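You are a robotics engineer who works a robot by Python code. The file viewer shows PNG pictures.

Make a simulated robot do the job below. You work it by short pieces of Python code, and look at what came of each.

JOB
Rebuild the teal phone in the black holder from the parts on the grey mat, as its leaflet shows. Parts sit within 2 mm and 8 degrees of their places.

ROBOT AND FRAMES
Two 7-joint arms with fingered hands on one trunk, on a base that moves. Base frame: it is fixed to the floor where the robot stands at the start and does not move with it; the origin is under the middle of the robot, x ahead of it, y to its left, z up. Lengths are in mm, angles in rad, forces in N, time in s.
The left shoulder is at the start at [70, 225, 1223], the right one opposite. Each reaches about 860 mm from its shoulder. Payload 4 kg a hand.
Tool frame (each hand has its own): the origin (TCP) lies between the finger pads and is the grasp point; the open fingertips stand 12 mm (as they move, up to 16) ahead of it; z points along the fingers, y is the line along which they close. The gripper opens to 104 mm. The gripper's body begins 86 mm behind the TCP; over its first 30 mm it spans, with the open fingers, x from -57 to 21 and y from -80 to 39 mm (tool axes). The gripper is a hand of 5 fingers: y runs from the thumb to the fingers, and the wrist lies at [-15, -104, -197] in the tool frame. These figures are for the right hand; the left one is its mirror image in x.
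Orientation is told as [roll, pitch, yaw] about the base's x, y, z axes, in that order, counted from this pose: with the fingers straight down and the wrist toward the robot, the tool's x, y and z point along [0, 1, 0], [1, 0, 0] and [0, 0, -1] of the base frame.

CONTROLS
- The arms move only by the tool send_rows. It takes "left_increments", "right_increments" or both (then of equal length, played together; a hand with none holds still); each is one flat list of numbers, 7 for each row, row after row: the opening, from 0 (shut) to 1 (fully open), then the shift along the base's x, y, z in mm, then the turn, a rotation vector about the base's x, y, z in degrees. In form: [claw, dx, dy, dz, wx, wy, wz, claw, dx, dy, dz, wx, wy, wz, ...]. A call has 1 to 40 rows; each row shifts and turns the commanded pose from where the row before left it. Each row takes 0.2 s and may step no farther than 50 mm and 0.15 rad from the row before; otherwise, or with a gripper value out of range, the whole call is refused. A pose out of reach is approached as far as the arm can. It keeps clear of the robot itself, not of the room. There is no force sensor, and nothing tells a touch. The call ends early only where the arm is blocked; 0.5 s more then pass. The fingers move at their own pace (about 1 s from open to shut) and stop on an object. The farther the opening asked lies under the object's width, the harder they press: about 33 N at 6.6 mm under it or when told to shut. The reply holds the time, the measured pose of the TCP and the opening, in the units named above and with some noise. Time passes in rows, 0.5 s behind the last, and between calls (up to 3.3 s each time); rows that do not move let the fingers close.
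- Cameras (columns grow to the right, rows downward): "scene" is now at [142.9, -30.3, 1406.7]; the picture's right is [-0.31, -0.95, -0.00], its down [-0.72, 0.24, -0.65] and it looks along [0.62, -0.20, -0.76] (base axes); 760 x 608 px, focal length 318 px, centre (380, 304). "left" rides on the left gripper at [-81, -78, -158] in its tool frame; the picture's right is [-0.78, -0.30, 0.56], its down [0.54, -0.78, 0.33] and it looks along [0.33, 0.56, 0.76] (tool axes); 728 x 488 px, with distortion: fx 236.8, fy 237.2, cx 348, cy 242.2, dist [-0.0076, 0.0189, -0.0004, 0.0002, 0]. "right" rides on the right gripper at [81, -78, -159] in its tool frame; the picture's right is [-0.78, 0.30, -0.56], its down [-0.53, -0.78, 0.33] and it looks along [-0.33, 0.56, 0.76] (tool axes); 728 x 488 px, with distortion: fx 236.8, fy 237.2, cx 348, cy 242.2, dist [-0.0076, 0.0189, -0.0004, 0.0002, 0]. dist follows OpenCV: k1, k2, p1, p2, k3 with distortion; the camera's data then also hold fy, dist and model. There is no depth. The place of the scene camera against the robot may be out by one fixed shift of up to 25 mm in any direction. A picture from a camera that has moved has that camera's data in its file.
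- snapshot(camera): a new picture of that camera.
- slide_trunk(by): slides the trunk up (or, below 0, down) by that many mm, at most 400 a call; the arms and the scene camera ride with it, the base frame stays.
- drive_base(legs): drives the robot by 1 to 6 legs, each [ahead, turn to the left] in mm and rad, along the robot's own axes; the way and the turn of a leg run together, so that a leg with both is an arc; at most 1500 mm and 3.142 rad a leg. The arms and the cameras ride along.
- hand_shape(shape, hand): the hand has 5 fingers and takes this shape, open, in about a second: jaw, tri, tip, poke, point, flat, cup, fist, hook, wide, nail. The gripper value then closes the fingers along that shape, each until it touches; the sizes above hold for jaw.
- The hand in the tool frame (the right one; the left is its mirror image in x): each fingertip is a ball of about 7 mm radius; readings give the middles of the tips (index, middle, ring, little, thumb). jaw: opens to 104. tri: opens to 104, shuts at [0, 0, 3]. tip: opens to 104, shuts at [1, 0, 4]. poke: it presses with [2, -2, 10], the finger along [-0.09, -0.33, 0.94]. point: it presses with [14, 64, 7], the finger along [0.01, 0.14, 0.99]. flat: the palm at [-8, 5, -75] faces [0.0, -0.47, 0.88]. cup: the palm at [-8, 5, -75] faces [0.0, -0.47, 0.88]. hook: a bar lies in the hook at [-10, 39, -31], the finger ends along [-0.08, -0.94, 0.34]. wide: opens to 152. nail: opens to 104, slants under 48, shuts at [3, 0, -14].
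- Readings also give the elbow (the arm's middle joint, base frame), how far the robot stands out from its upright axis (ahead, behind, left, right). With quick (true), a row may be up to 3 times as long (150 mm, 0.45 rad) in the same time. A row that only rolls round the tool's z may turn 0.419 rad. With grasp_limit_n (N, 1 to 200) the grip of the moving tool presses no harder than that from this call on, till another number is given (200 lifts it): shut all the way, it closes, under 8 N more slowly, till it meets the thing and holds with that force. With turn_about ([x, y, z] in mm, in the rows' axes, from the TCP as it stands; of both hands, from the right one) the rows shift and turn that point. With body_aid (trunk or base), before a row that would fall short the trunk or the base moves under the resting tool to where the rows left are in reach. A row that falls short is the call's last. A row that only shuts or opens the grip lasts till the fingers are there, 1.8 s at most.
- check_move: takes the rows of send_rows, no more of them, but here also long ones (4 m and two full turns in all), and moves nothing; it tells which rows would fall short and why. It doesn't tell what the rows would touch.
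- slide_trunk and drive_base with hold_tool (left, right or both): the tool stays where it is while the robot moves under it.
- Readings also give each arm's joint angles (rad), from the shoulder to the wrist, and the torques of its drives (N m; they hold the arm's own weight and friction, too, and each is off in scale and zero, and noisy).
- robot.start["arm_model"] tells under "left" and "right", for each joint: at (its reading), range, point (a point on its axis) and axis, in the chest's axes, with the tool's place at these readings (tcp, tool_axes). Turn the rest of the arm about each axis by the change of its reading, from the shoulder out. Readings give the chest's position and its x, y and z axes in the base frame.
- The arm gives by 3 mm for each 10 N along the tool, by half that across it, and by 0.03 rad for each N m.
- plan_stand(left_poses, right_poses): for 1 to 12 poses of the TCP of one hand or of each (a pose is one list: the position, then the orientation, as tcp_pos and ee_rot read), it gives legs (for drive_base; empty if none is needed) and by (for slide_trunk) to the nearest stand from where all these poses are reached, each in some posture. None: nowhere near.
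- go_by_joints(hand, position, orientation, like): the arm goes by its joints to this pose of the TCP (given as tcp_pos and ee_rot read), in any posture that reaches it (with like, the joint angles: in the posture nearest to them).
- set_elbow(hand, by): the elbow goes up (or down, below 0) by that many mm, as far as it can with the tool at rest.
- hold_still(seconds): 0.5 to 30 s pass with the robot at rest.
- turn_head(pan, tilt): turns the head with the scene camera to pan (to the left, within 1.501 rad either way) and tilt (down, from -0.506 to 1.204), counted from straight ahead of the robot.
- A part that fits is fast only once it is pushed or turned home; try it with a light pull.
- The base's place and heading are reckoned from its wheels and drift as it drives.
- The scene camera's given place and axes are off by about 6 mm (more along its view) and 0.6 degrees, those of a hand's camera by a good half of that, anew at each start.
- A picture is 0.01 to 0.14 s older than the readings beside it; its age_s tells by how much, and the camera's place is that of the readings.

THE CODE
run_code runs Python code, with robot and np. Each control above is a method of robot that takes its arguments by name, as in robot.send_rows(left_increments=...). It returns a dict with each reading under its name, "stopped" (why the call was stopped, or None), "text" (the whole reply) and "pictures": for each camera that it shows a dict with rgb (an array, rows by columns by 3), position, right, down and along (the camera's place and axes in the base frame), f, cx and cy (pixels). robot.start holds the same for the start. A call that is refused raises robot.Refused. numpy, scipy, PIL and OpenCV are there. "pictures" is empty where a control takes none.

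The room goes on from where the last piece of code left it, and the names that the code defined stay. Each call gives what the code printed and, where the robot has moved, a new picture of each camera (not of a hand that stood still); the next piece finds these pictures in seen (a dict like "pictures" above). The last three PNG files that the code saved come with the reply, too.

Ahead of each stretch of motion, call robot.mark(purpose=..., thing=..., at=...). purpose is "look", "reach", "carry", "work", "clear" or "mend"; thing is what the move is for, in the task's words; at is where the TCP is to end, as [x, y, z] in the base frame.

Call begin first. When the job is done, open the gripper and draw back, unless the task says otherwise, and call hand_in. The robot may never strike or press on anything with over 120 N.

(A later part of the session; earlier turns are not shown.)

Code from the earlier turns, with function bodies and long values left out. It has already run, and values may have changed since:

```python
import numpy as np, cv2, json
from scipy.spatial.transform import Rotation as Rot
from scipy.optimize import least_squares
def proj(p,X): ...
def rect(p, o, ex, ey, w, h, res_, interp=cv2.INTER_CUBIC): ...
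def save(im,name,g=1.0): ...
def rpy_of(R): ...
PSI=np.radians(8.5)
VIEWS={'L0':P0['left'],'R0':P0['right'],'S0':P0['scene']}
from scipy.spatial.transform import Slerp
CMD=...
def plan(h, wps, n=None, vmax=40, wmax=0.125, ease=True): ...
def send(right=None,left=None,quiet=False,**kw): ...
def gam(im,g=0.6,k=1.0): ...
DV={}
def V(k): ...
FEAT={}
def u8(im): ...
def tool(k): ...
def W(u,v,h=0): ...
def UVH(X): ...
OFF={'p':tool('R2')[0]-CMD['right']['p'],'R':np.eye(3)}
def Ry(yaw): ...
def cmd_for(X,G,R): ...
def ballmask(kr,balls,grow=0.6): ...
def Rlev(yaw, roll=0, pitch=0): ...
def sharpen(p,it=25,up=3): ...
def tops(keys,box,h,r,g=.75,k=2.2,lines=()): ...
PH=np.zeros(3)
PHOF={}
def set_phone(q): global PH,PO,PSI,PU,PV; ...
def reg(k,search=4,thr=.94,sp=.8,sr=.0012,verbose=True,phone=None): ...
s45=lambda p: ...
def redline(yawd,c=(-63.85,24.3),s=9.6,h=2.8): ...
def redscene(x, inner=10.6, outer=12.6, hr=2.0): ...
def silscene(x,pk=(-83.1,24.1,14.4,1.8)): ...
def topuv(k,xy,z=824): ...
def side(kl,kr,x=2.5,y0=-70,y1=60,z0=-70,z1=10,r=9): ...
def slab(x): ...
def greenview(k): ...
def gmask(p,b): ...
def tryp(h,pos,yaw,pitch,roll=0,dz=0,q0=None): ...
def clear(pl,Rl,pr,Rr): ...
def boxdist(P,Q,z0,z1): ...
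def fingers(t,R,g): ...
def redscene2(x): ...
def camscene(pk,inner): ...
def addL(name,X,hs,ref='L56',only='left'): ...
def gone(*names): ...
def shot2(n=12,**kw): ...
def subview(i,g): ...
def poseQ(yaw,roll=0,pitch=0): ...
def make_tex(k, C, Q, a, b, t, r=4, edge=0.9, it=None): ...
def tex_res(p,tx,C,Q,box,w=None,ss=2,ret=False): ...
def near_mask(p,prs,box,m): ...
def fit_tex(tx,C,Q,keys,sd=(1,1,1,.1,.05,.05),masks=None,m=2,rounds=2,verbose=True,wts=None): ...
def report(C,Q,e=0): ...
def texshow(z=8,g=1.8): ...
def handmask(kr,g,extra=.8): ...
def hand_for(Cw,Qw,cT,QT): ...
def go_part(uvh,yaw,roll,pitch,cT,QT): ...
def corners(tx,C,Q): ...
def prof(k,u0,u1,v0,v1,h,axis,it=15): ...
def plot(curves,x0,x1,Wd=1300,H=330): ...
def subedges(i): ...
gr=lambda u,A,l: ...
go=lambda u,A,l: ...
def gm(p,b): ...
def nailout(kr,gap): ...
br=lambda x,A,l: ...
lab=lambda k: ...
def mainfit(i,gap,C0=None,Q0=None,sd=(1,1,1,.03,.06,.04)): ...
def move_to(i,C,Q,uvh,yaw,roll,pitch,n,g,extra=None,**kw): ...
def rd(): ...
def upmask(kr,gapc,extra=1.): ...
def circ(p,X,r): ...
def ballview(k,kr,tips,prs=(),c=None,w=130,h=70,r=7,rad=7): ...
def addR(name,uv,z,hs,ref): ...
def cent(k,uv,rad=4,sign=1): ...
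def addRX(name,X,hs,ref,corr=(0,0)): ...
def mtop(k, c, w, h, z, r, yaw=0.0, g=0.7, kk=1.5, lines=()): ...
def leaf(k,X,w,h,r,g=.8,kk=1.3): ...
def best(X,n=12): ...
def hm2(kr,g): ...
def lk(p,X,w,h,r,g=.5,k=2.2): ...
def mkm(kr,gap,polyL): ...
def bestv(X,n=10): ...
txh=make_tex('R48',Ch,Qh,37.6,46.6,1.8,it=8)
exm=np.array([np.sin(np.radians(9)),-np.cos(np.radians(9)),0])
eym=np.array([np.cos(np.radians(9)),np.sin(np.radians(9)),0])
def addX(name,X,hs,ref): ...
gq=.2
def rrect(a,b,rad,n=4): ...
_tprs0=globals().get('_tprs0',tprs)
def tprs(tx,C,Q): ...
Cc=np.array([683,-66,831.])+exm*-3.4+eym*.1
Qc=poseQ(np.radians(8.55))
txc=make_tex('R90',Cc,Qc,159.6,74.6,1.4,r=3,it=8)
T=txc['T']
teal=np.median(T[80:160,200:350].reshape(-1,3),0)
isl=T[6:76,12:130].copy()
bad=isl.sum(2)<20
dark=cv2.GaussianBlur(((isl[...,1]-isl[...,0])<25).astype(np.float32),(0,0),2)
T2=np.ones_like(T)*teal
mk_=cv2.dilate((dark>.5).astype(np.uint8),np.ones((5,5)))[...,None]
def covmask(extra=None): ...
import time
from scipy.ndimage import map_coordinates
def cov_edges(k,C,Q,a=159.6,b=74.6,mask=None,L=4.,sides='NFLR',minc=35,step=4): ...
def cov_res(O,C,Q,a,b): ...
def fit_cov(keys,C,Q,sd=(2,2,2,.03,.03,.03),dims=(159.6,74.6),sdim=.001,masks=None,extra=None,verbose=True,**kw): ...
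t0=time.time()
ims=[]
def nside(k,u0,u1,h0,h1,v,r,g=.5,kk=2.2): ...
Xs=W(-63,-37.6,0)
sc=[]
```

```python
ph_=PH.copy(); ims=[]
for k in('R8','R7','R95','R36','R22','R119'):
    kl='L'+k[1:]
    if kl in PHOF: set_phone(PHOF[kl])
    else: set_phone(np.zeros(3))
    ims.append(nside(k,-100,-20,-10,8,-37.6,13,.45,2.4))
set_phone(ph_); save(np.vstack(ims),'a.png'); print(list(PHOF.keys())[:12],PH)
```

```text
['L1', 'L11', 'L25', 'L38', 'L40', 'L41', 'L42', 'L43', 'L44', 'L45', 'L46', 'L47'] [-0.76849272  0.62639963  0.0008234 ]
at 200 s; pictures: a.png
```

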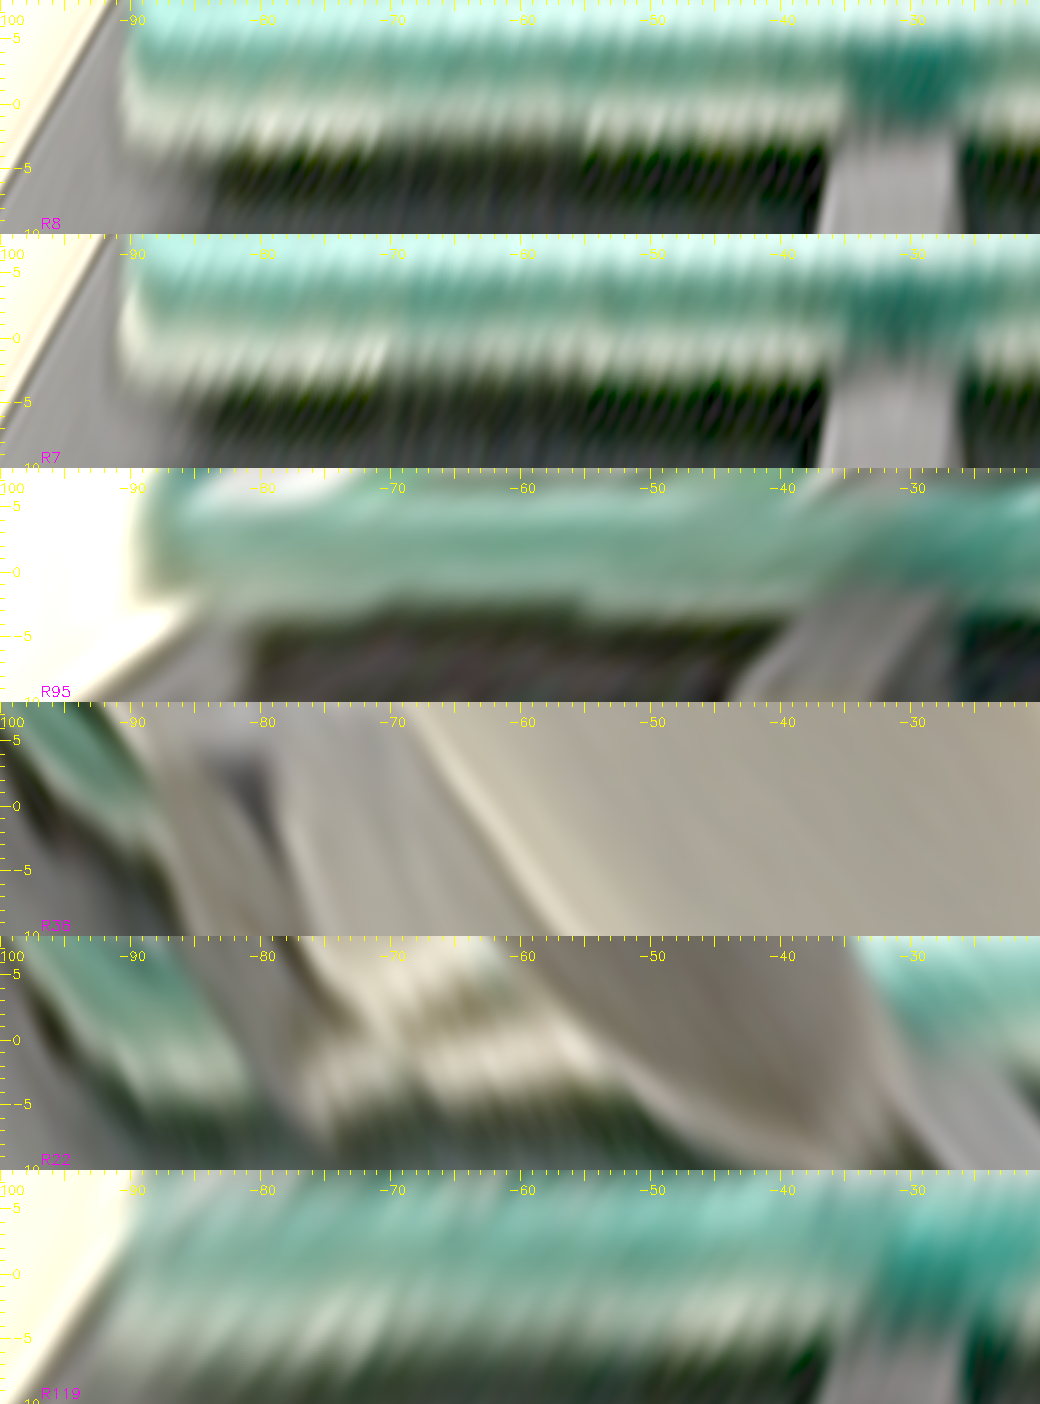

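```python
Cc=np.array([683.3,-62.4,830.2]); Qc=poseQ(np.radians(8.45)); GB=np.array([0,1.0,4.3]); Rc=Rlev(np.radians(8.45)); gc=.82
OFF['p']=np.array([0,0.2,-1.2]); pc=cmd_for(Cc-Qc[:,1]*2+[0,0,9],GB,Rc); c=CMD['right']['p']; R0_=CMD['right']['R']
sl=Slerp([0,1],Rot.from_matrix(np.array([R0_,Rc])))
rows=plan('right',[(c+[0,0,18],None,gq),(c+[30,12,48],sl(.15).as_matrix(),.35),(pc+[-60,-28,42],sl(.85).as_matrix(),gc),(pc+[-4,-2,15],Rc,gc),(pc,Rc,gc)],vmax=36,wmax=.14)
def trace(rows,h='right'):
    p=CMD[h]['p'].copy(); R=CMD[h]['R'].copy(); out=[]
    for w in rows: p=p+w[1:4]; R=Rot.from_rotvec(np.radians(w[4:])).as_matrix()@R; out.append((p.copy(),R.copy(),w[0]))
    return out
for p,R,g_ in trace(rows): print(p.round(1),round(np.degrees(rpy_of(R)[2])),round(g_,2),round(clear(CMD['left']['p'],CMD['left']['R'],p,R)))
print(robot.check_move(right_increments=[float(v) for v in rows.ravel()])['text'][:200])
```

```text
[ 440.8 -182.3  842.8] 97 0.2 202
[ 440.8 -182.3  851.1] 97 0.2 201
[ 441.9 -181.9  860.1] 95 0.22 200
[ 448.7 -179.3  871. ] 91 0.26 194
[ 460.5 -174.6  880.9] 87 0.31 182
[ 473.5 -169.1  884.5] 82 0.36 169
[ 487.7 -162.6  885.1] 75 0.42 156
[ 504.2 -154.3  885.5] 68 0.47 142
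[ 522.7 -144.8  885.9] 60 0.53 128
[ 542.5 -134.3  886.2] 52 0.59 114
[ 563.  -123.4  886.5] 44 0.65 103
[ 583.4 -112.6  886.6] 37 0.71 94
[ 603.2 -102.4  886.7] 29 0.76 88
[621.6 -93.2 886.7] 22 0.82 85
[641.1 -84.  883.3] 18 0.82 76
[660.1 -75.3 875.1] 14 0.82 68
[673.4 -69.2 866. ] 11 0.82 50
[679.3 -66.4 858.2] 8 0.82 39
[681.9 -65.1 850.7] 8 0.82 35
[682.6 -64.7 844.7] 8 0.82 33
every row is in reach
right fingertips at the last pose, as now bent (base frame): [[699.0, -60.0, 859.0], [680.0, -75.0, 892.0], [679.0, -91.0, 901.0], [679.0, -102.0, 907.0], [664.0, -66.0, 860.0]]
at 200 s; pictures: scene
```

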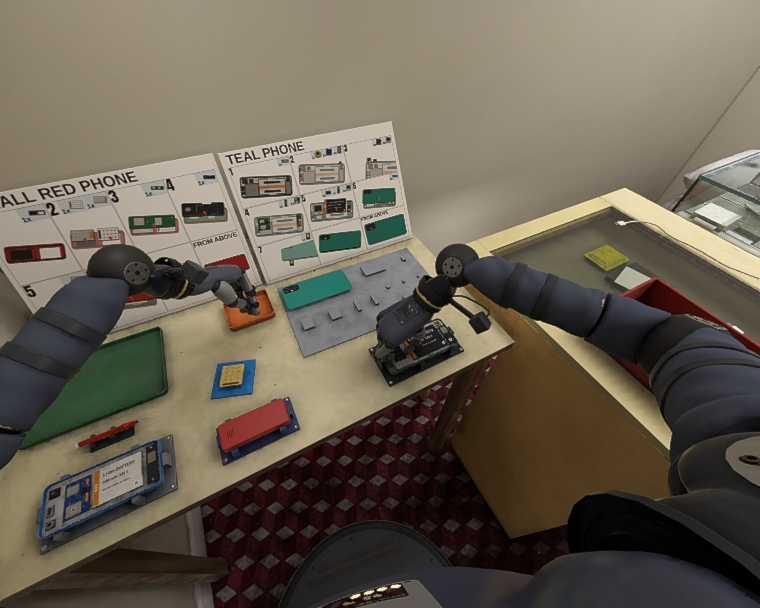

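```python
robot.mark(purpose='reach', thing='back cover', at=[float(x) for x in pc])
r=send(right=rows,grasp_limit_n=25)
gone('isl')
FEAT['isl']['static']=True
i=shot2(16,search=6,thr=.85,sp=2,sr=.002)
tips=[tuple(r['right_fingertips'][0]),tuple(r['right_fingertips'][4])]
pT,RT=tool('R%d'%i)
for nm,G in zip(('index','thumb'),tips):
    X=pT+RT@np.array(G); print(nm,np.round(X,1), np.round(Qc.T@(X-Cc),2))
Ch8,Qh8=fit_tex(txh,W(-62.9,-10.1,3.8),poseQ(PSI),['L%d'%i],sd=(1,1,1,.04,.01,.01)); corners(txh,Ch8,Qh8)
save(tops(['L%d'%i],(-105,75,-48,48),4.2,7.5,.7,1.5),'b.png')
save(np.hstack([ballview('R%d'%i,'R%d'%i,tips,tprs(txc,Cc,Qc),w=150,h=130,r=4.5),ballview('L%d'%i,'R%d'%i,tips,tprs(txc,Cc,Qc),w=150,h=130,r=4.5)]),'a.png')
```

```text
t 204.6 stopped None
right [683.0, -66.2, 846.0] [0.0, 0.0, 0.152] gap 88.0 tips [[0.1, 50.3, 4.4], [-9.0, -4.0, -46.8], [-25.3, -7.3, -55.0], [-36.1, -9.4, -61.3], [-0.3, -50.5, 3.2]] q [0.932, 0.244, -1.0, 1.164, 0.483, -1.091, 0.642] tq [10.45, -0.81, 7.42, 7.94, -0.36, 0.38, 0.05]
  cmd right [682.6  -64.73 844.7 ] [0.     0.     0.1475] 0.82 pics []
L120 28 rms 0.12 [('ris5', [-0.7, -0.1])]
phone L120 [-0.73  0.39] deg -0.04 v at u=-85: 0.46 info [1460. 2676.] area 6812
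R120 12 rms 0.93 [('risS2', [0.3, 4.5])]
shot 120 tool [681.65 -65.15 844.28] [0.0008 0.0002 0.1505] off [-0.96 -0.42 -0.42] pinch [681.91 -62.18 849.68]
index [731.4 -57.5 839.9] [48.26 -2.22  9.67]
thumb [631.8 -73.  841.1] [-52.54  -2.92  10.89]
top centre [ 438.1  -182.34  847.72] uvh [-65.91  -9.13   6.85] yaw 9.01 (to phone -0.39) left-up -0.2 far-down 0.2 err 8.0
bottom corners (near-left, near-right, far-right, far-left): [[-84.86, -32.31, 5.06], [-47.27, -32.56, 5.21], [-46.95, 14.03, 5.04], [-84.55, 14.29, 4.89]]
at 205 s; pictures: scene, right, b.png, a.png
```

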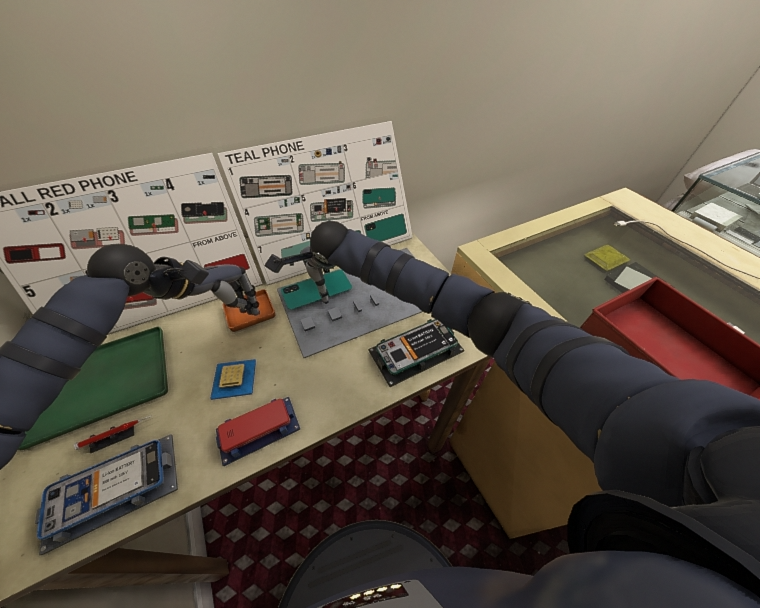

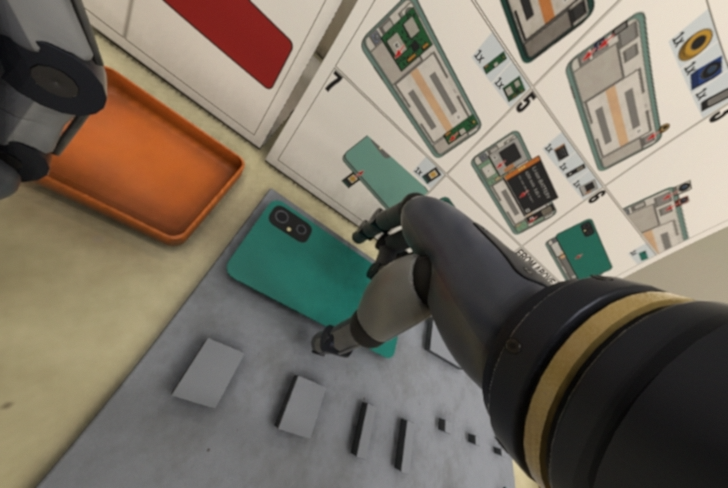

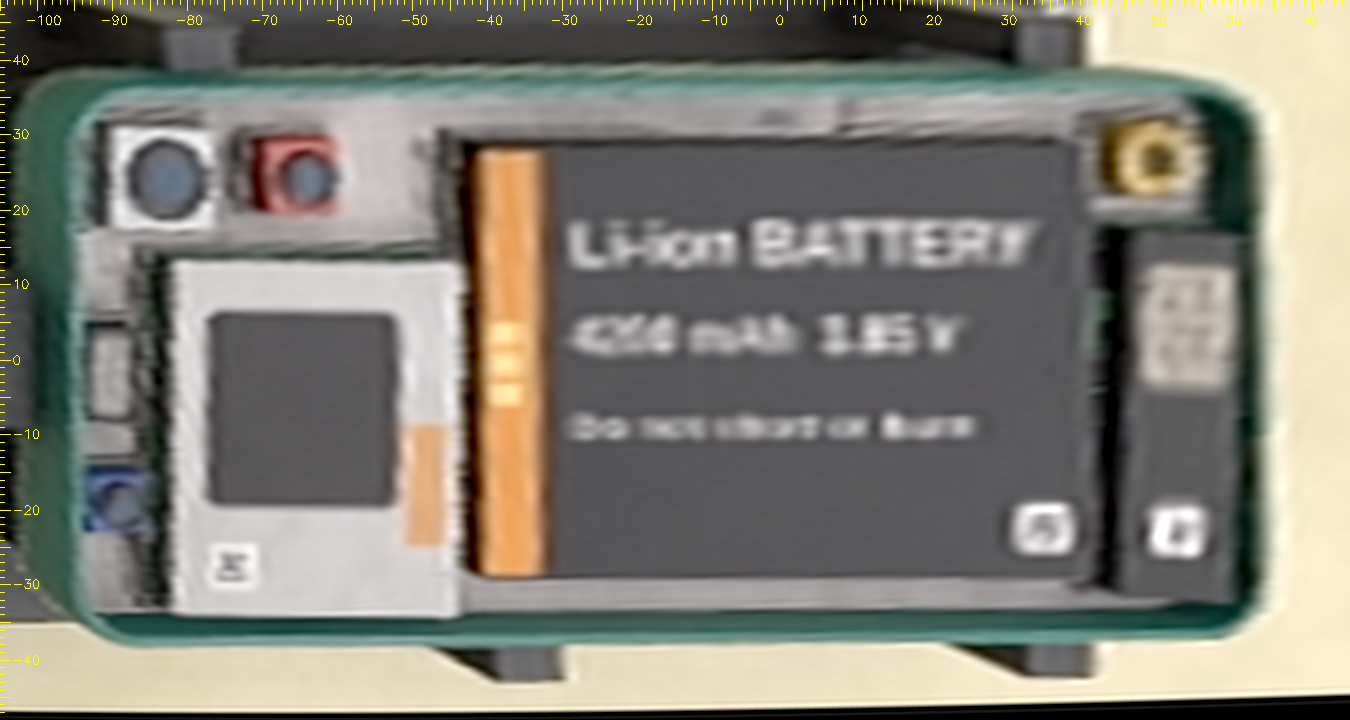

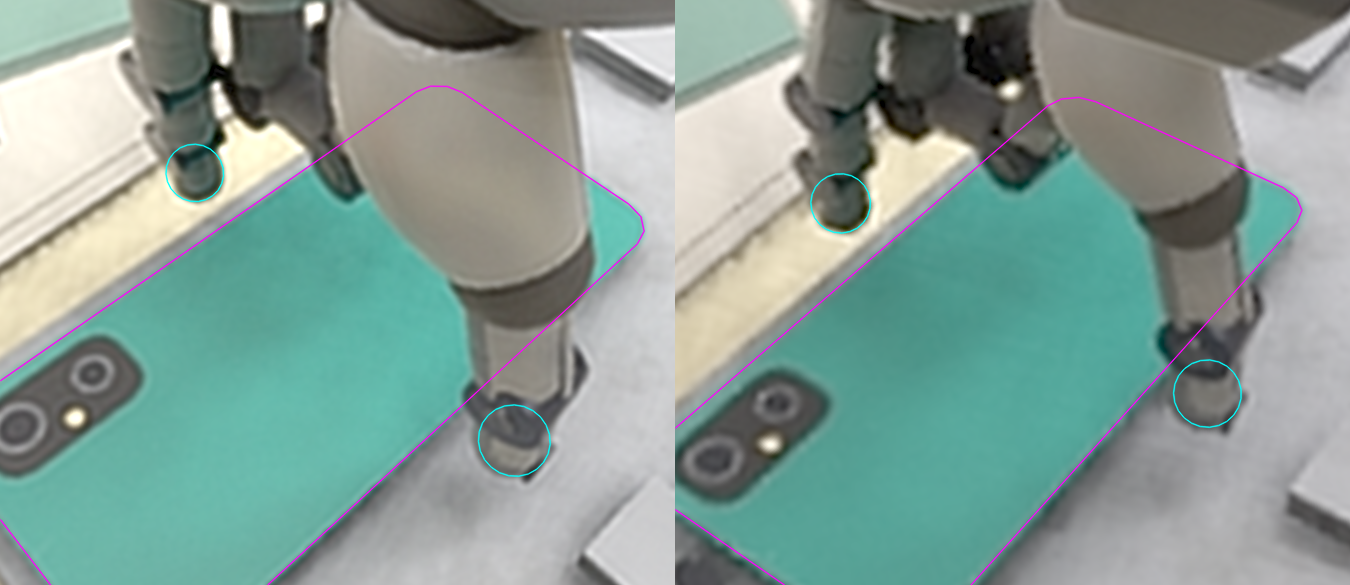

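```python
ph_=PH.copy()
mR=lambda kr,g:(lambda p,b:(handmask(kr,g)(p,b) if p['cam']=='right' else np.ones((b[3]-b[1],b[2]-b[0]))))
C_,Q_=fit_tex(txh,W(-62.9,-10.1,3.8),poseQ(PSI),['L120','R119'],sd=(1,1,1,.04,.01,.01),masks=mR('R119',20.7)); corners(txh,C_,Q_)
C_,Q_=fit_tex(txh,W(-62.9,-10.1,3.8),poseQ(PSI),['L120','R118'],sd=(1,1,1,.04,.01,.01),masks=mR('R118',21.6)); corners(txh,C_,Q_)
ims=[lk(sharpen(V(k),6),W(-80,12,3),30,24,15,.6,1.8)[0] for k in('L117','L118','L120')]
ims2=[tops([k],(-90,-40,-42,-10),4.2,9,.55,2) for k in('R117','R118','R119')]
save(np.vstack([np.hstack(ims),np.hstack(ims2)]),'a.png')
print(PHOF['L117'],PHOF['L118'],PHOF['L119'],PHOF['L120'])
```

```text
top centre [ 437.13 -185.83  844.85] uvh [-62.64 -10.66   3.99] yaw 8.78 (to phone -0.62) left-up -0.5 far-down 0.8 err 8.2
bottom corners (near-left, near-right, far-right, far-left): [[-81.67, -33.78, 2.33], [-44.08, -34.18, 2.66], [-43.57, 12.41, 2.05], [-81.17, 12.82, 1.72]]
top centre [ 437.34 -185.24  845.35] uvh [-63.18 -10.36   4.49] yaw 8.85 (to phone -0.56) left-up -0.4 far-down 0.7 err 8.3
bottom corners (near-left, near-right, far-right, far-left): [[-82.2, -33.49, 2.86], [-44.6, -33.86, 3.12], [-44.14, 12.74, 2.52], [-81.74, 13.1, 2.26]]
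[-0.68695058  0.62923486  0.00101113] [-7.66740785e-01  6.03923883e-01  5.94286368e-04] [-0.76849272  0.62639963  0.0008234 ] [-7.30727281e-01  3.94497523e-01 -7.26034485e-04]
at 205 s; pictures: a.png
```

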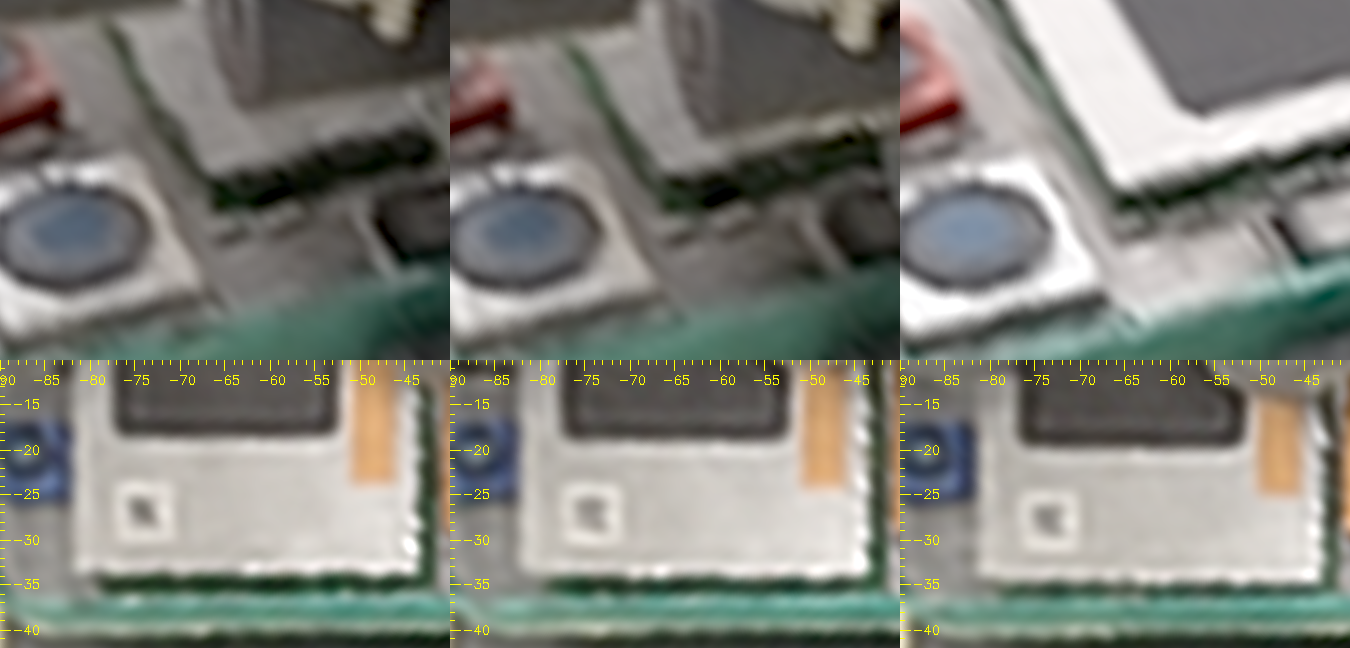

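```python
FEAT['risS2']['static']=False; reg('R120',search=6,thr=.85,sp=2,sr=.002); pT,RT=tool('R120')
Xi=pT+RT@np.array(tips[0]); Xt=pT+RT@np.array(tips[1]); print(Qc.T@(Xi-Cc),Qc.T@(Xt-Cc))
mid=(Xi+Xt)/2; tgt=Cc+Qc@np.array([-1.0,-2.3,0.9]); Rc2=Rlev(np.radians(8.3),0,np.radians(-.7))
p1=CMD['right']['p']+tgt-mid
r=send(right=plan('right',[(p1,Rc2,gc)],n=4))
i=shot2(12,search=6,thr=.85,sp=2,sr=.002)
tips=[tuple(r['right_fingertips'][0]),tuple(r['right_fingertips'][4])]
pT,RT=tool('R%d'%i)
for nm,G in zip(('index','thumb'),tips):
    X=pT+RT@np.array(G); print(nm,np.round(X,1), np.round(Qc.T@(X-Cc),2))
_=fit_cov(['L%d'%i,'R%d'%i],Cc,Qc,dims=(159.8,75.3),masks=upmask('R%d'%i,100.8))
save(np.hstack([ballview('R%d'%i,'R%d'%i,tips,tprs(txc,Cc,Qc),w=130,h=110,r=5.2),ballview('L%d'%i,'R%d'%i,tips,tprs(txc,Cc,Qc),w=130,h=110,r=5.2)]),'a.png')
```

```text
R120 11 rms 0.13 []
[48.25893012 -2.20297293  9.63573779] [-52.5396825   -2.94001385  10.79179357]
t 205.7 stopped None
right [683.5, -65.1, 835.4] [-0.006, -0.009, 0.143] gap 88.0 tips [[0.1, 50.3, 4.4], [-9.0, -4.0, -46.8], [-25.3, -7.3, -55.0], [-36.1, -9.4, -61.3], [-0.3, -50.5, 3.2]] q [0.922, 0.234, -1.004, 1.145, 0.459, -1.068, 0.658] tq [10.66, -1.26, 6.61, 7.43, -0.35, 0.36, -0.02]
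  cmd right [683.69 -64.29 835.39] [ 0.     -0.0122  0.1449] 0.82 pics []
L121 28 rms 0.07 []
phone L121 [-0.74  0.41] deg -0.03 v at u=-85: 0.45 info [1464. 2691.] area 6717
R121 12 rms 0.76 [('lisl8', [-0.3, 0.7]), ('lisl9', [-3.0, 2.1])]
shot 121 tool [682.59 -64.84 834.6 ] [-0.0024 -0.0088  0.1426] off [-1.1  -0.55 -0.78] pinch [682.82 -61.86 840.  ]
index [732.4 -57.6 830.6] [49.28 -2.46  0.45]
thumb [632.7 -72.3 831. ] [-51.53  -2.37   0.76]
top centre [683.7  -62.18 829.15] uvh [-144.25  252.83  -11.71] yaw 8.76 (to phone -0.66) left-up 0.6 far-down -0.3 err 0.1
dims 159.8 75.3 {'L121': {'N': (19, -0.01), 'F': (11, 0.04), 'L': (13, -0.01)}, 'R121': {'N': (20, 0.03), 'F': (13, 0.02), 'L': (13, -0.02)}}
at 206 s; pictures: scene, right, a.png
```

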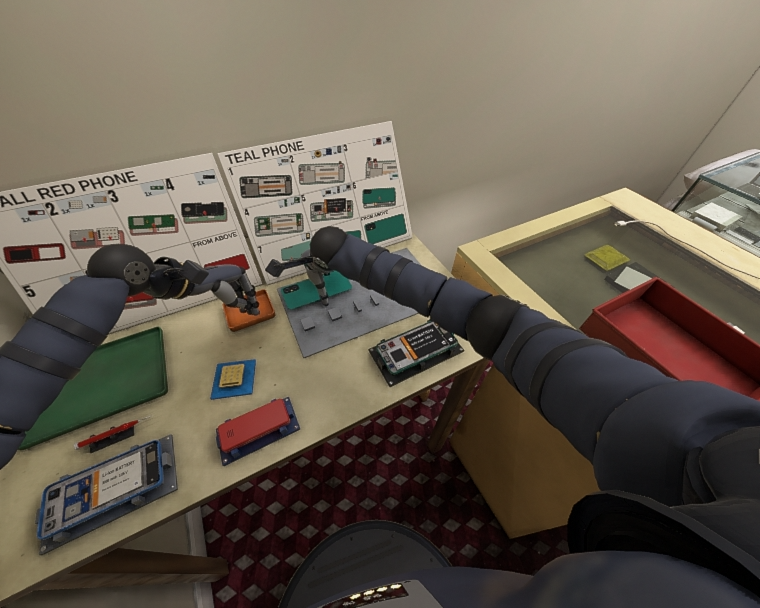

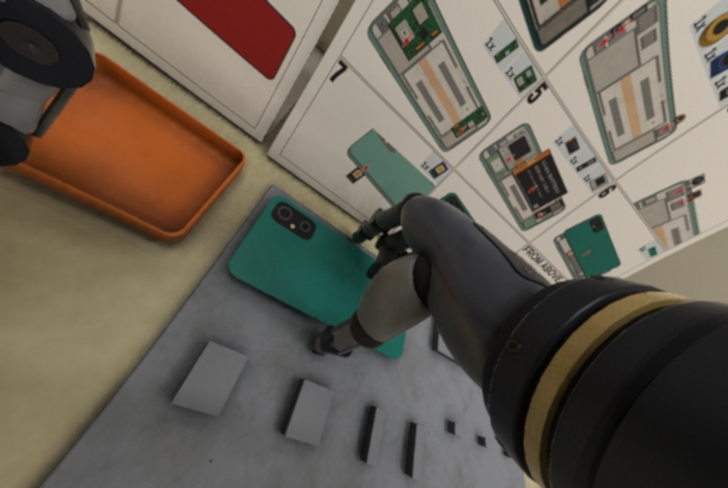

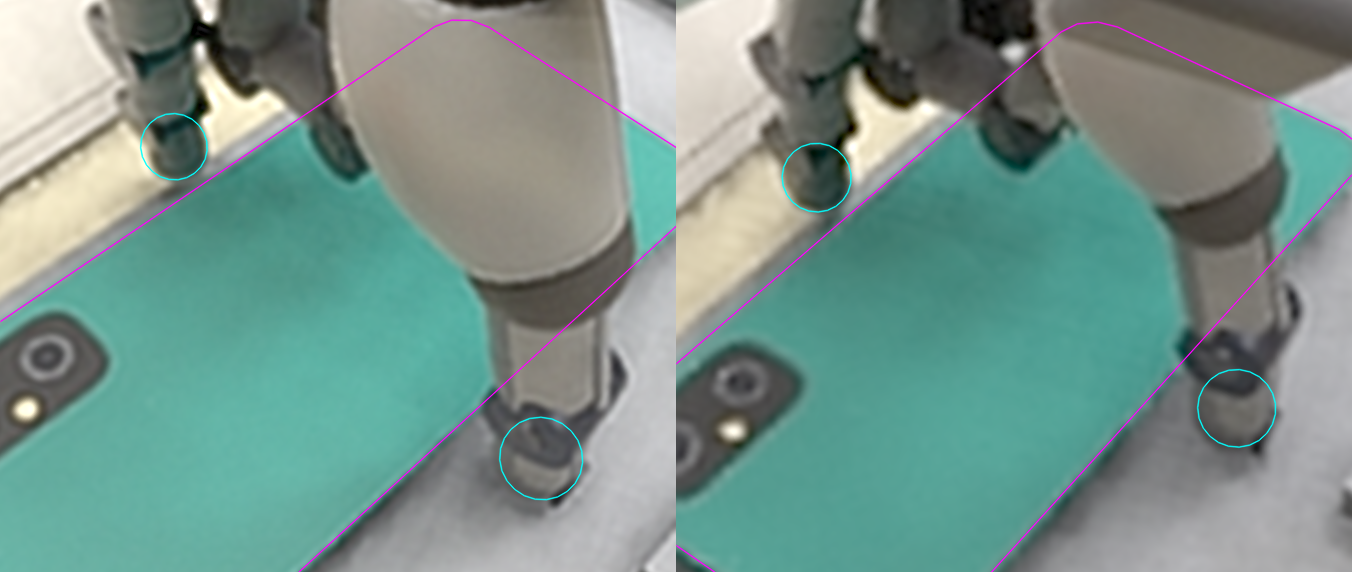

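```python
gone('isl'); FEAT['lisl9']['static']=False; gc=.66
rows=[[g_,0,0,0,0,0,0] for g_ in (.785,.755,.725,.693,gc)]
r=send(right=rows,grasp_limit_n=8)
i=shot2(12,search=6,thr=.85,sp=2,sr=.002)
tips=[tuple(r['right_fingertips'][0]),tuple(r['right_fingertips'][4])]
pT,RT=tool('R%d'%i)
Cc2,Qc2,_=fit_cov(['L%d'%i,'R%d'%i],Cc-[0,0,.4],Qc,sd=(2,2,.3,.03,.01,.01),dims=(159.8,75.3),masks=upmask('R%d'%i,tips[0][1]-tips[1][1]))
for nm,G in zip(('index','thumb'),tips):
    X=pT+RT@np.array(G); print(nm,np.round(X,1), np.round(Qc2.T@(X-Cc2),2))
save(np.hstack([ballview('R%d'%i,'R%d'%i,tips,tprs(txc,Cc2,Qc2),w=130,h=110,r=5.2),ballview('L%d'%i,'R%d'%i,tips,tprs(txc,Cc2,Qc2),w=130,h=110,r=5.2)]),'a.png')
```

```text
t 207.5 stopped None
right [683.8, -65.0, 836.5] [-0.004, -0.007, 0.146] gap 72.5 tips [[0.8, 41.3, 3.7], [-9.1, -3.1, -57.6], [-25.1, -5.3, -65.5], [-36.6, -4.8, -70.3], [-0.2, -42.7, 3.1]] q [0.922, 0.236, -1.004, 1.145, 0.461, -1.072, 0.656] tq [10.25, -0.8, 6.56, 6.77, -0.39, 0.34, 0.0]
  cmd right [683.69 -64.29 835.39] [ 0.     -0.0122  0.1449] 0.66 pics []
L122 29 rms 0.09 []
phone L122 [-0.75  0.36] deg -0.1 v at u=-85: 0.50 info [1388. 2493.] area 6404
R122 10 rms 0.16 [('lisl8', [-0.3, 0.6])]
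shot 122 tool [682.13 -64.82 835.22] [-0.0027 -0.0075  0.1429] off [-1.56 -0.53 -0.17] pinch [682.37 -61.84 840.62]
top centre [683.4  -62.21 830.68] uvh [-144.56  252.4   -10.19] yaw 8.83 (to phone -0.52) left-up -0.5 far-down -2.0 err 0.2
dims 159.8 75.3 {'L122': {'N': (19, -0.11), 'F': (11, -0.0), 'L': (13, 0.01)}, 'R122': {'N': (16, 0.18), 'F': (10, 0.11), 'L': (13, -0.05)}}
index [722.9 -58.2 831.8] [39.7  -2.06 -0.26]
thumb [639.9 -71.1 831.8] [-44.26  -2.14   2.66]
at 208 s; pictures: scene, right, a.png
```

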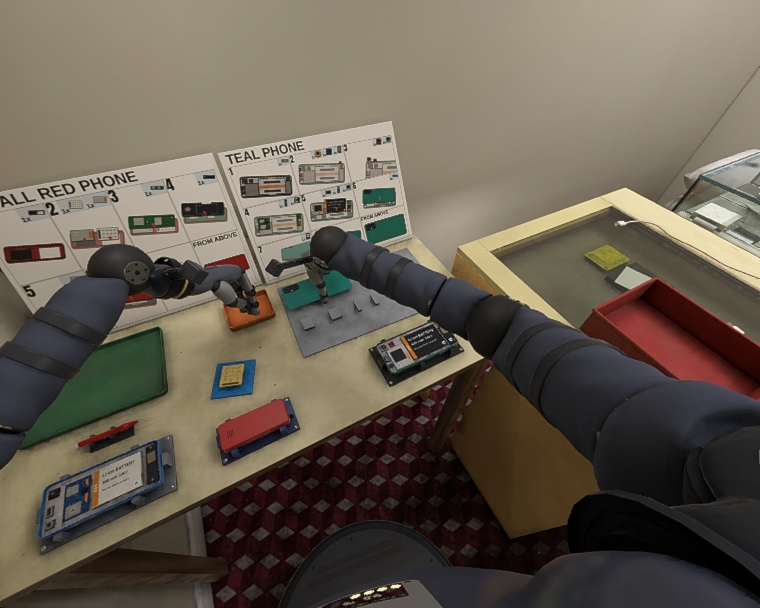

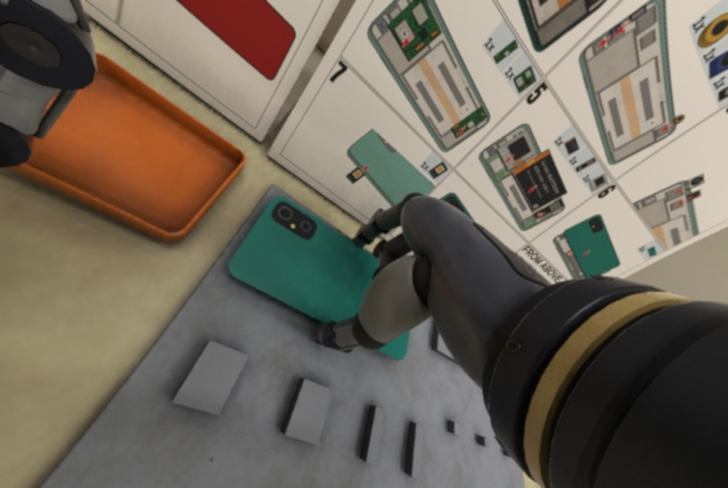

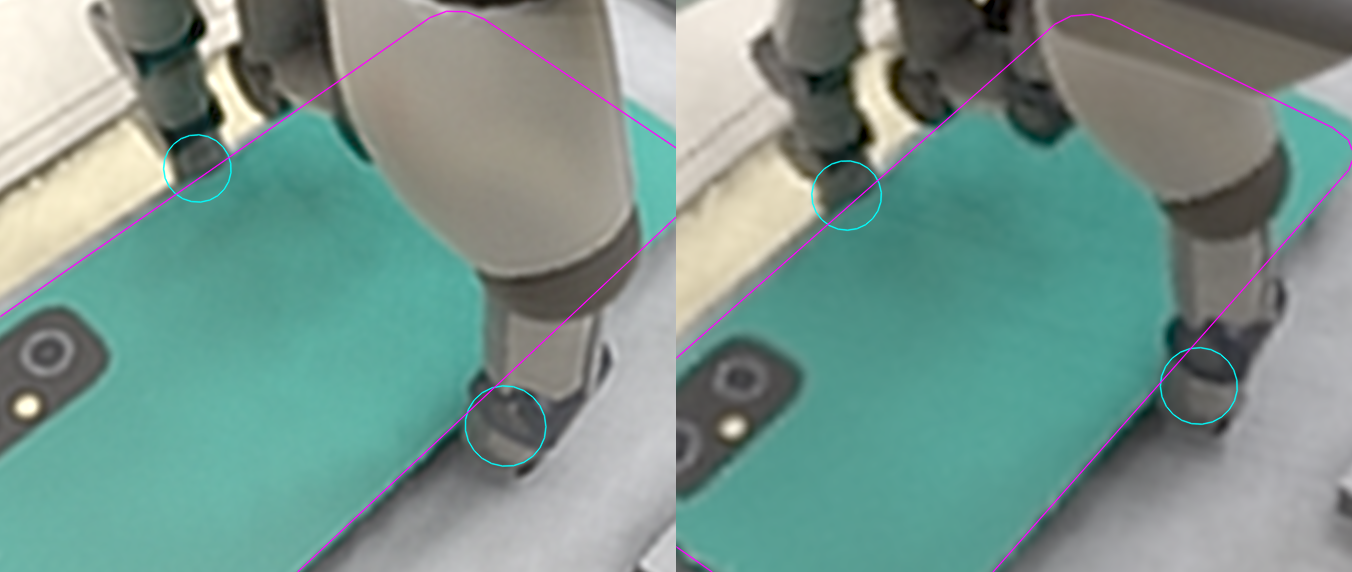

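```python
def fm(kr,gapc):
    a=np.linspace(0,1,5)[:,None]; L=[]; h=gapc/2
    for P,Qq,r in(([0,h,4],[0,h+6,-20],7.5),([0,h+6,-20],[0,h+4,-45],9),([0,-h,4],[0,-h-4,-22],9),([0,-h-4,-22],[0,-h+10,-55],11)):
        L+=[(*c,r+1) for c in np.array(P)*(1-a)+np.array(Qq)*a]
    return ballmask(kr,L)
for k in(121,122):
    C_,Q_,_=fit_cov(['L%d'%k,'R%d'%k],Cc-[0,0,.4],Qc,sd=(2,2,1.5,.03,.03,.05),dims=(159.8,75.3),masks=fm('R%d'%k,84 if k==122 else 100),L=6.,step=3)
Cc2,Qc2=C_,Q_
save(np.vstack([mtop(k,Cc,190,100,830,6,np.radians(8.45),lines=[(tprs(txc,Cc2,Qc2)[0][1],(255,0,255))]) for k in('L122','R122')]),'a.png')
```

```text
top centre [683.31 -62.22 830.19] uvh [-144.57  252.31  -10.67] yaw 8.52 (to phone -0.83) left-up -0.0 far-down -0.1 err 0.2
dims 159.8 75.3 {'L121': {'N': (25, 0.06), 'F': (16, 0.04), 'L': (14, 0.03), 'R': (1, 0.23)}, 'R121': {'N': (27, -0.01), 'F': (18, 0.07), 'L': (14, -0.02), 'R': (3, -0.02)}}
top centre [682.43 -62.26 833.  ] uvh [-144.67  251.44   -7.87] yaw 8.31 (to phone -1.04) left-up -1.9 far-down -1.2 err 0.3
dims 159.8 75.3 {'L122': {'N': (22, 0.02), 'F': (14, 0.01), 'L': (14, 0.03), 'R': (3, -0.08)}, 'R122': {'N': (22, 0.02), 'F': (14, 0.04), 'L': (14, -0.05), 'R': (3, -0.01)}}
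at 208 s; pictures: a.png
```

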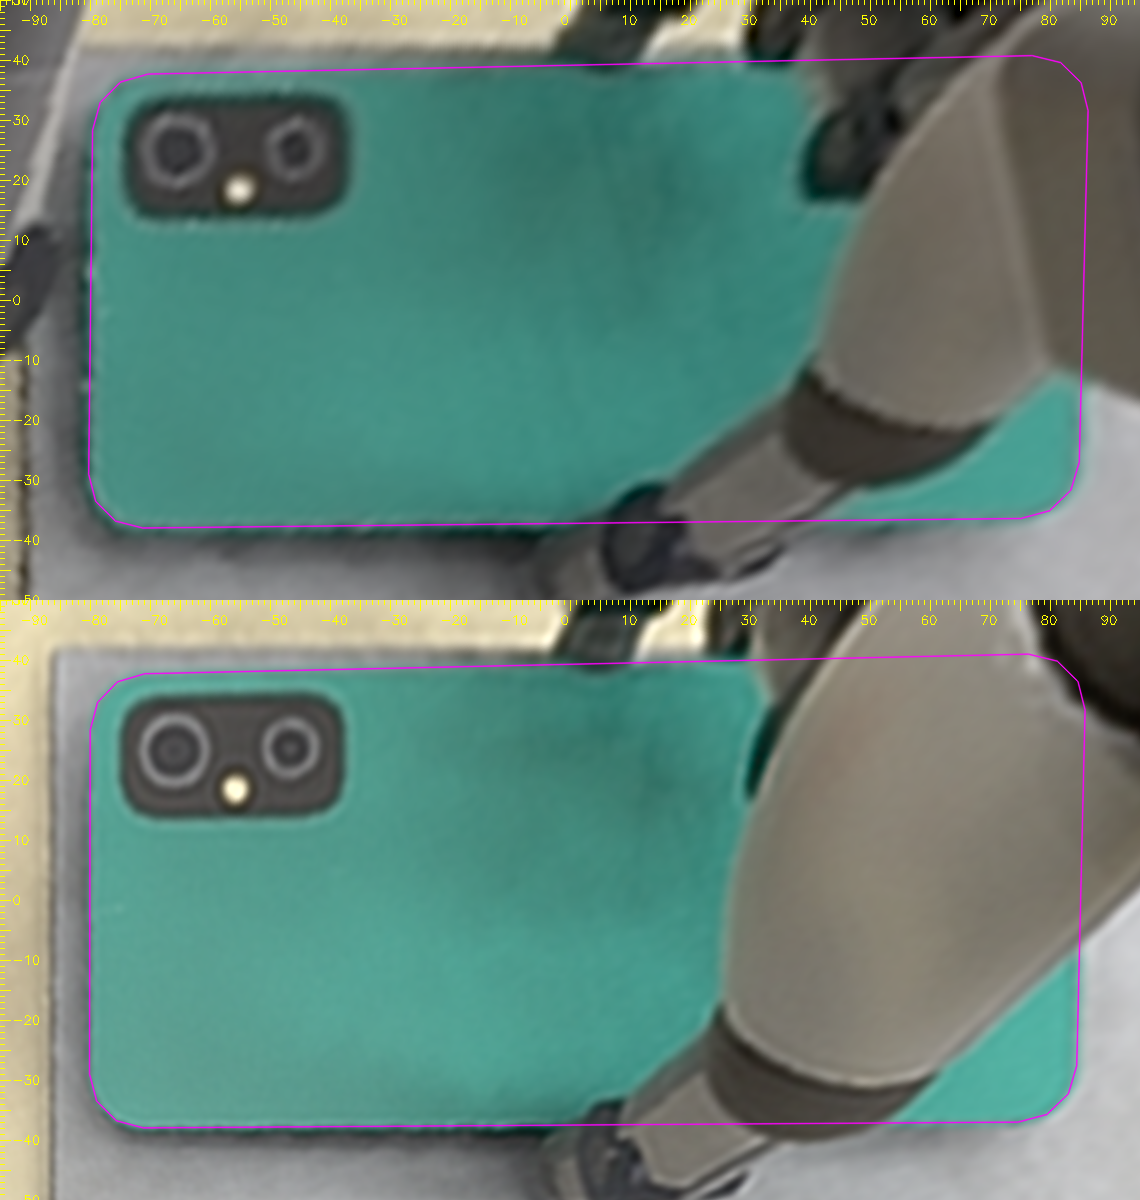

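```python
pT,RT=tool('R122'); cT=RT.T@(Cc2-pT); QT=RT.T@Qc2
p1=CMD['right']['p']+[0,0,12]; D=poseQ(np.radians(8.4))@Qc2.T
robot.mark(purpose='carry', thing='back cover', at=[float(x) for x in p1])
r=send(right=plan('right',[(p1,D@CMD['right']['R'],gc)],n=4))
i=shot2(12,search=6,thr=.85,sp=2,sr=.002)
tips=[tuple(r['right_fingertips'][0]),tuple(r['right_fingertips'][4])]
pT,RT=tool('R%d'%i); report(pT+RT@cT,RT@QT,0)
Cc3,Qc3,_=fit_cov(['L%d'%i,'R%d'%i],pT+RT@cT,RT@QT,sd=(2,2,1.5,.03,.03,.05),dims=(159.8,75.3),masks=fm('R%d'%i,84),L=6.,step=3)
print(cT,RT.T@(Cc3-pT))
for nm,G in zip(('index','thumb'),tips):
    X=pT+RT@np.array(G); print(nm,np.round(X,1), np.round(Qc3.T@(X-Cc3),2))
save(np.vstack([mtop(k,Cc3,190,100,Cc3[2],6,np.radians(8.45),lines=[(tprs(txc,Cc3,Qc3)[0][1],(255,0,255))]) for k in('L%d'%i,'R%d'%i)]),'a.png')
```

```text
t 208.6 stopped None
right [683.2, -64.5, 847.8] [0.032, 0.007, 0.146] gap 71.8 tips [[0.8, 41.3, 3.7], [-9.1, -3.1, -57.6], [-25.1, -5.3, -65.5], [-36.6, -4.8, -70.3], [-0.2, -42.7, 3.1]] q [0.932, 0.243, -0.981, 1.155, 0.508, -1.086, 0.637] tq [11.36, -0.65, 7.01, 7.85, -0.32, 0.35, -0.06]
  cmd right [683.69 -64.29 847.39] [0.034  0.0093 0.1467] 0.66 pics []
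L123 28 rms 0.08 []
phone L123 [-0.71  0.43] deg -0.03 v at u=-85: 0.47 info [1393. 2666.] area 6561
R123 10 rms 0.08 []
shot 123 tool [682.91 -64.64 846.26] [0.0331 0.0069 0.1424] off [-0.79 -0.35 -1.13] pinch [683.25 -61.84 851.74]
top centre [683.16 -62.01 844.12] uvh [-144.54  252.29    3.25] yaw 8.26 (to phone -1.16) left-up 0.1 far-down -0.4 err 0.0
top centre [683.3  -61.46 844.41] uvh [-145.06  252.52    3.55] yaw 8.47 (to phone -0.95) left-up 0.6 far-down 0.2 err 0.2
dims 159.8 75.3 {'L123': {'N': (23, 0.06), 'F': (14, -0.02), 'L': (14, -0.04), 'R': (2, 0.4)}, 'R123': {'N': (22, -0.07), 'F': (14, -0.12), 'L': (14, 0.05), 'R': (3, -0.14)}}
[2.49804791 0.6366684  2.21933663] [3.02730475 0.85389318 1.9380363 ]
index [723.6 -57.9 842.3] [40.43 -2.41 -1.98]
thumb [640.6 -70.8 843.4] [-43.58  -2.96  -1.06]
at 209 s; pictures: scene, right, a.png
```

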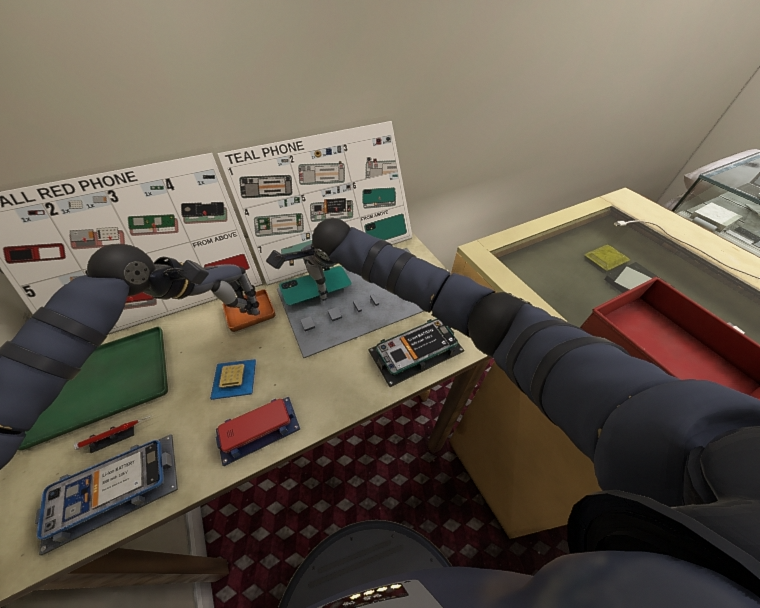

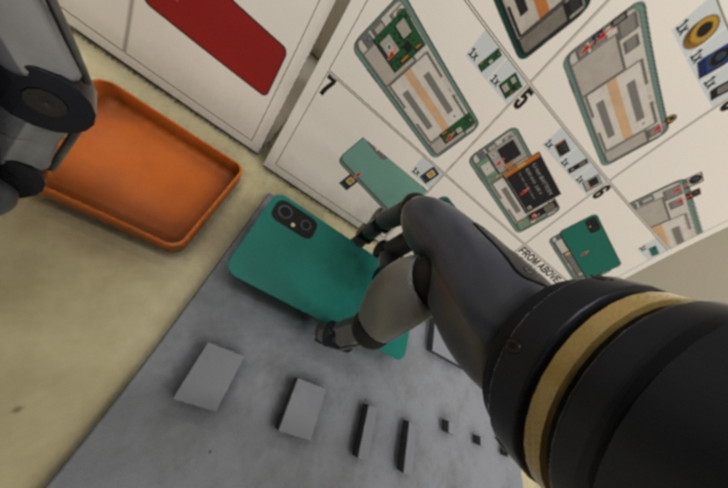

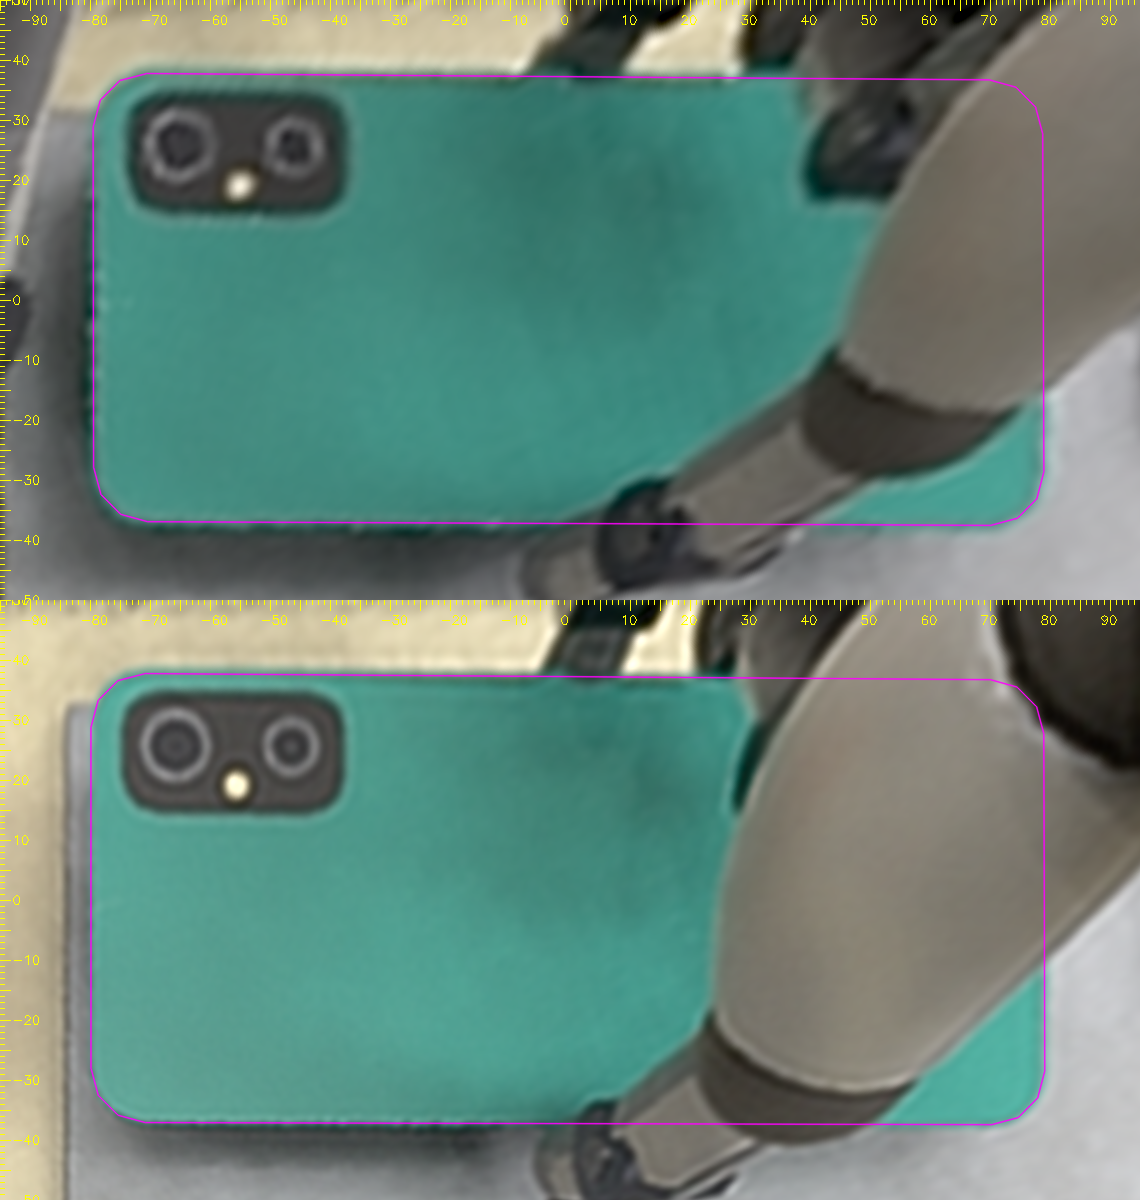

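```python
ph_=PH.copy(); ims=[]
rim=lambda a=159.8,b=75.3,u0=-16.5,v0=0:np.array([W(u0+x,v0+y,5.2) for x,y in rrect(a,b,9)])
for k,box in(('R112',(-102,-62,5,45)),('R103',(-102,-62,-42,-2)),('L123',(-102,-62,5,45)),('R100',(30,70,-42,-2)),('R116',(30,70,-42,-2)),('L123',(30,70,-42,-2))):
    set_phone(PHOF['L'+k[1:]]); ims.append(tops([k],box,5.2,11,.6,1.6,lines=[(rim(),(255,0,255))]))
set_phone(ph_)
save(np.vstack([np.hstack(ims[:3]),np.hstack(ims[3:])]),'a.png')
```

```text
at 209 s; pictures: a.png
```

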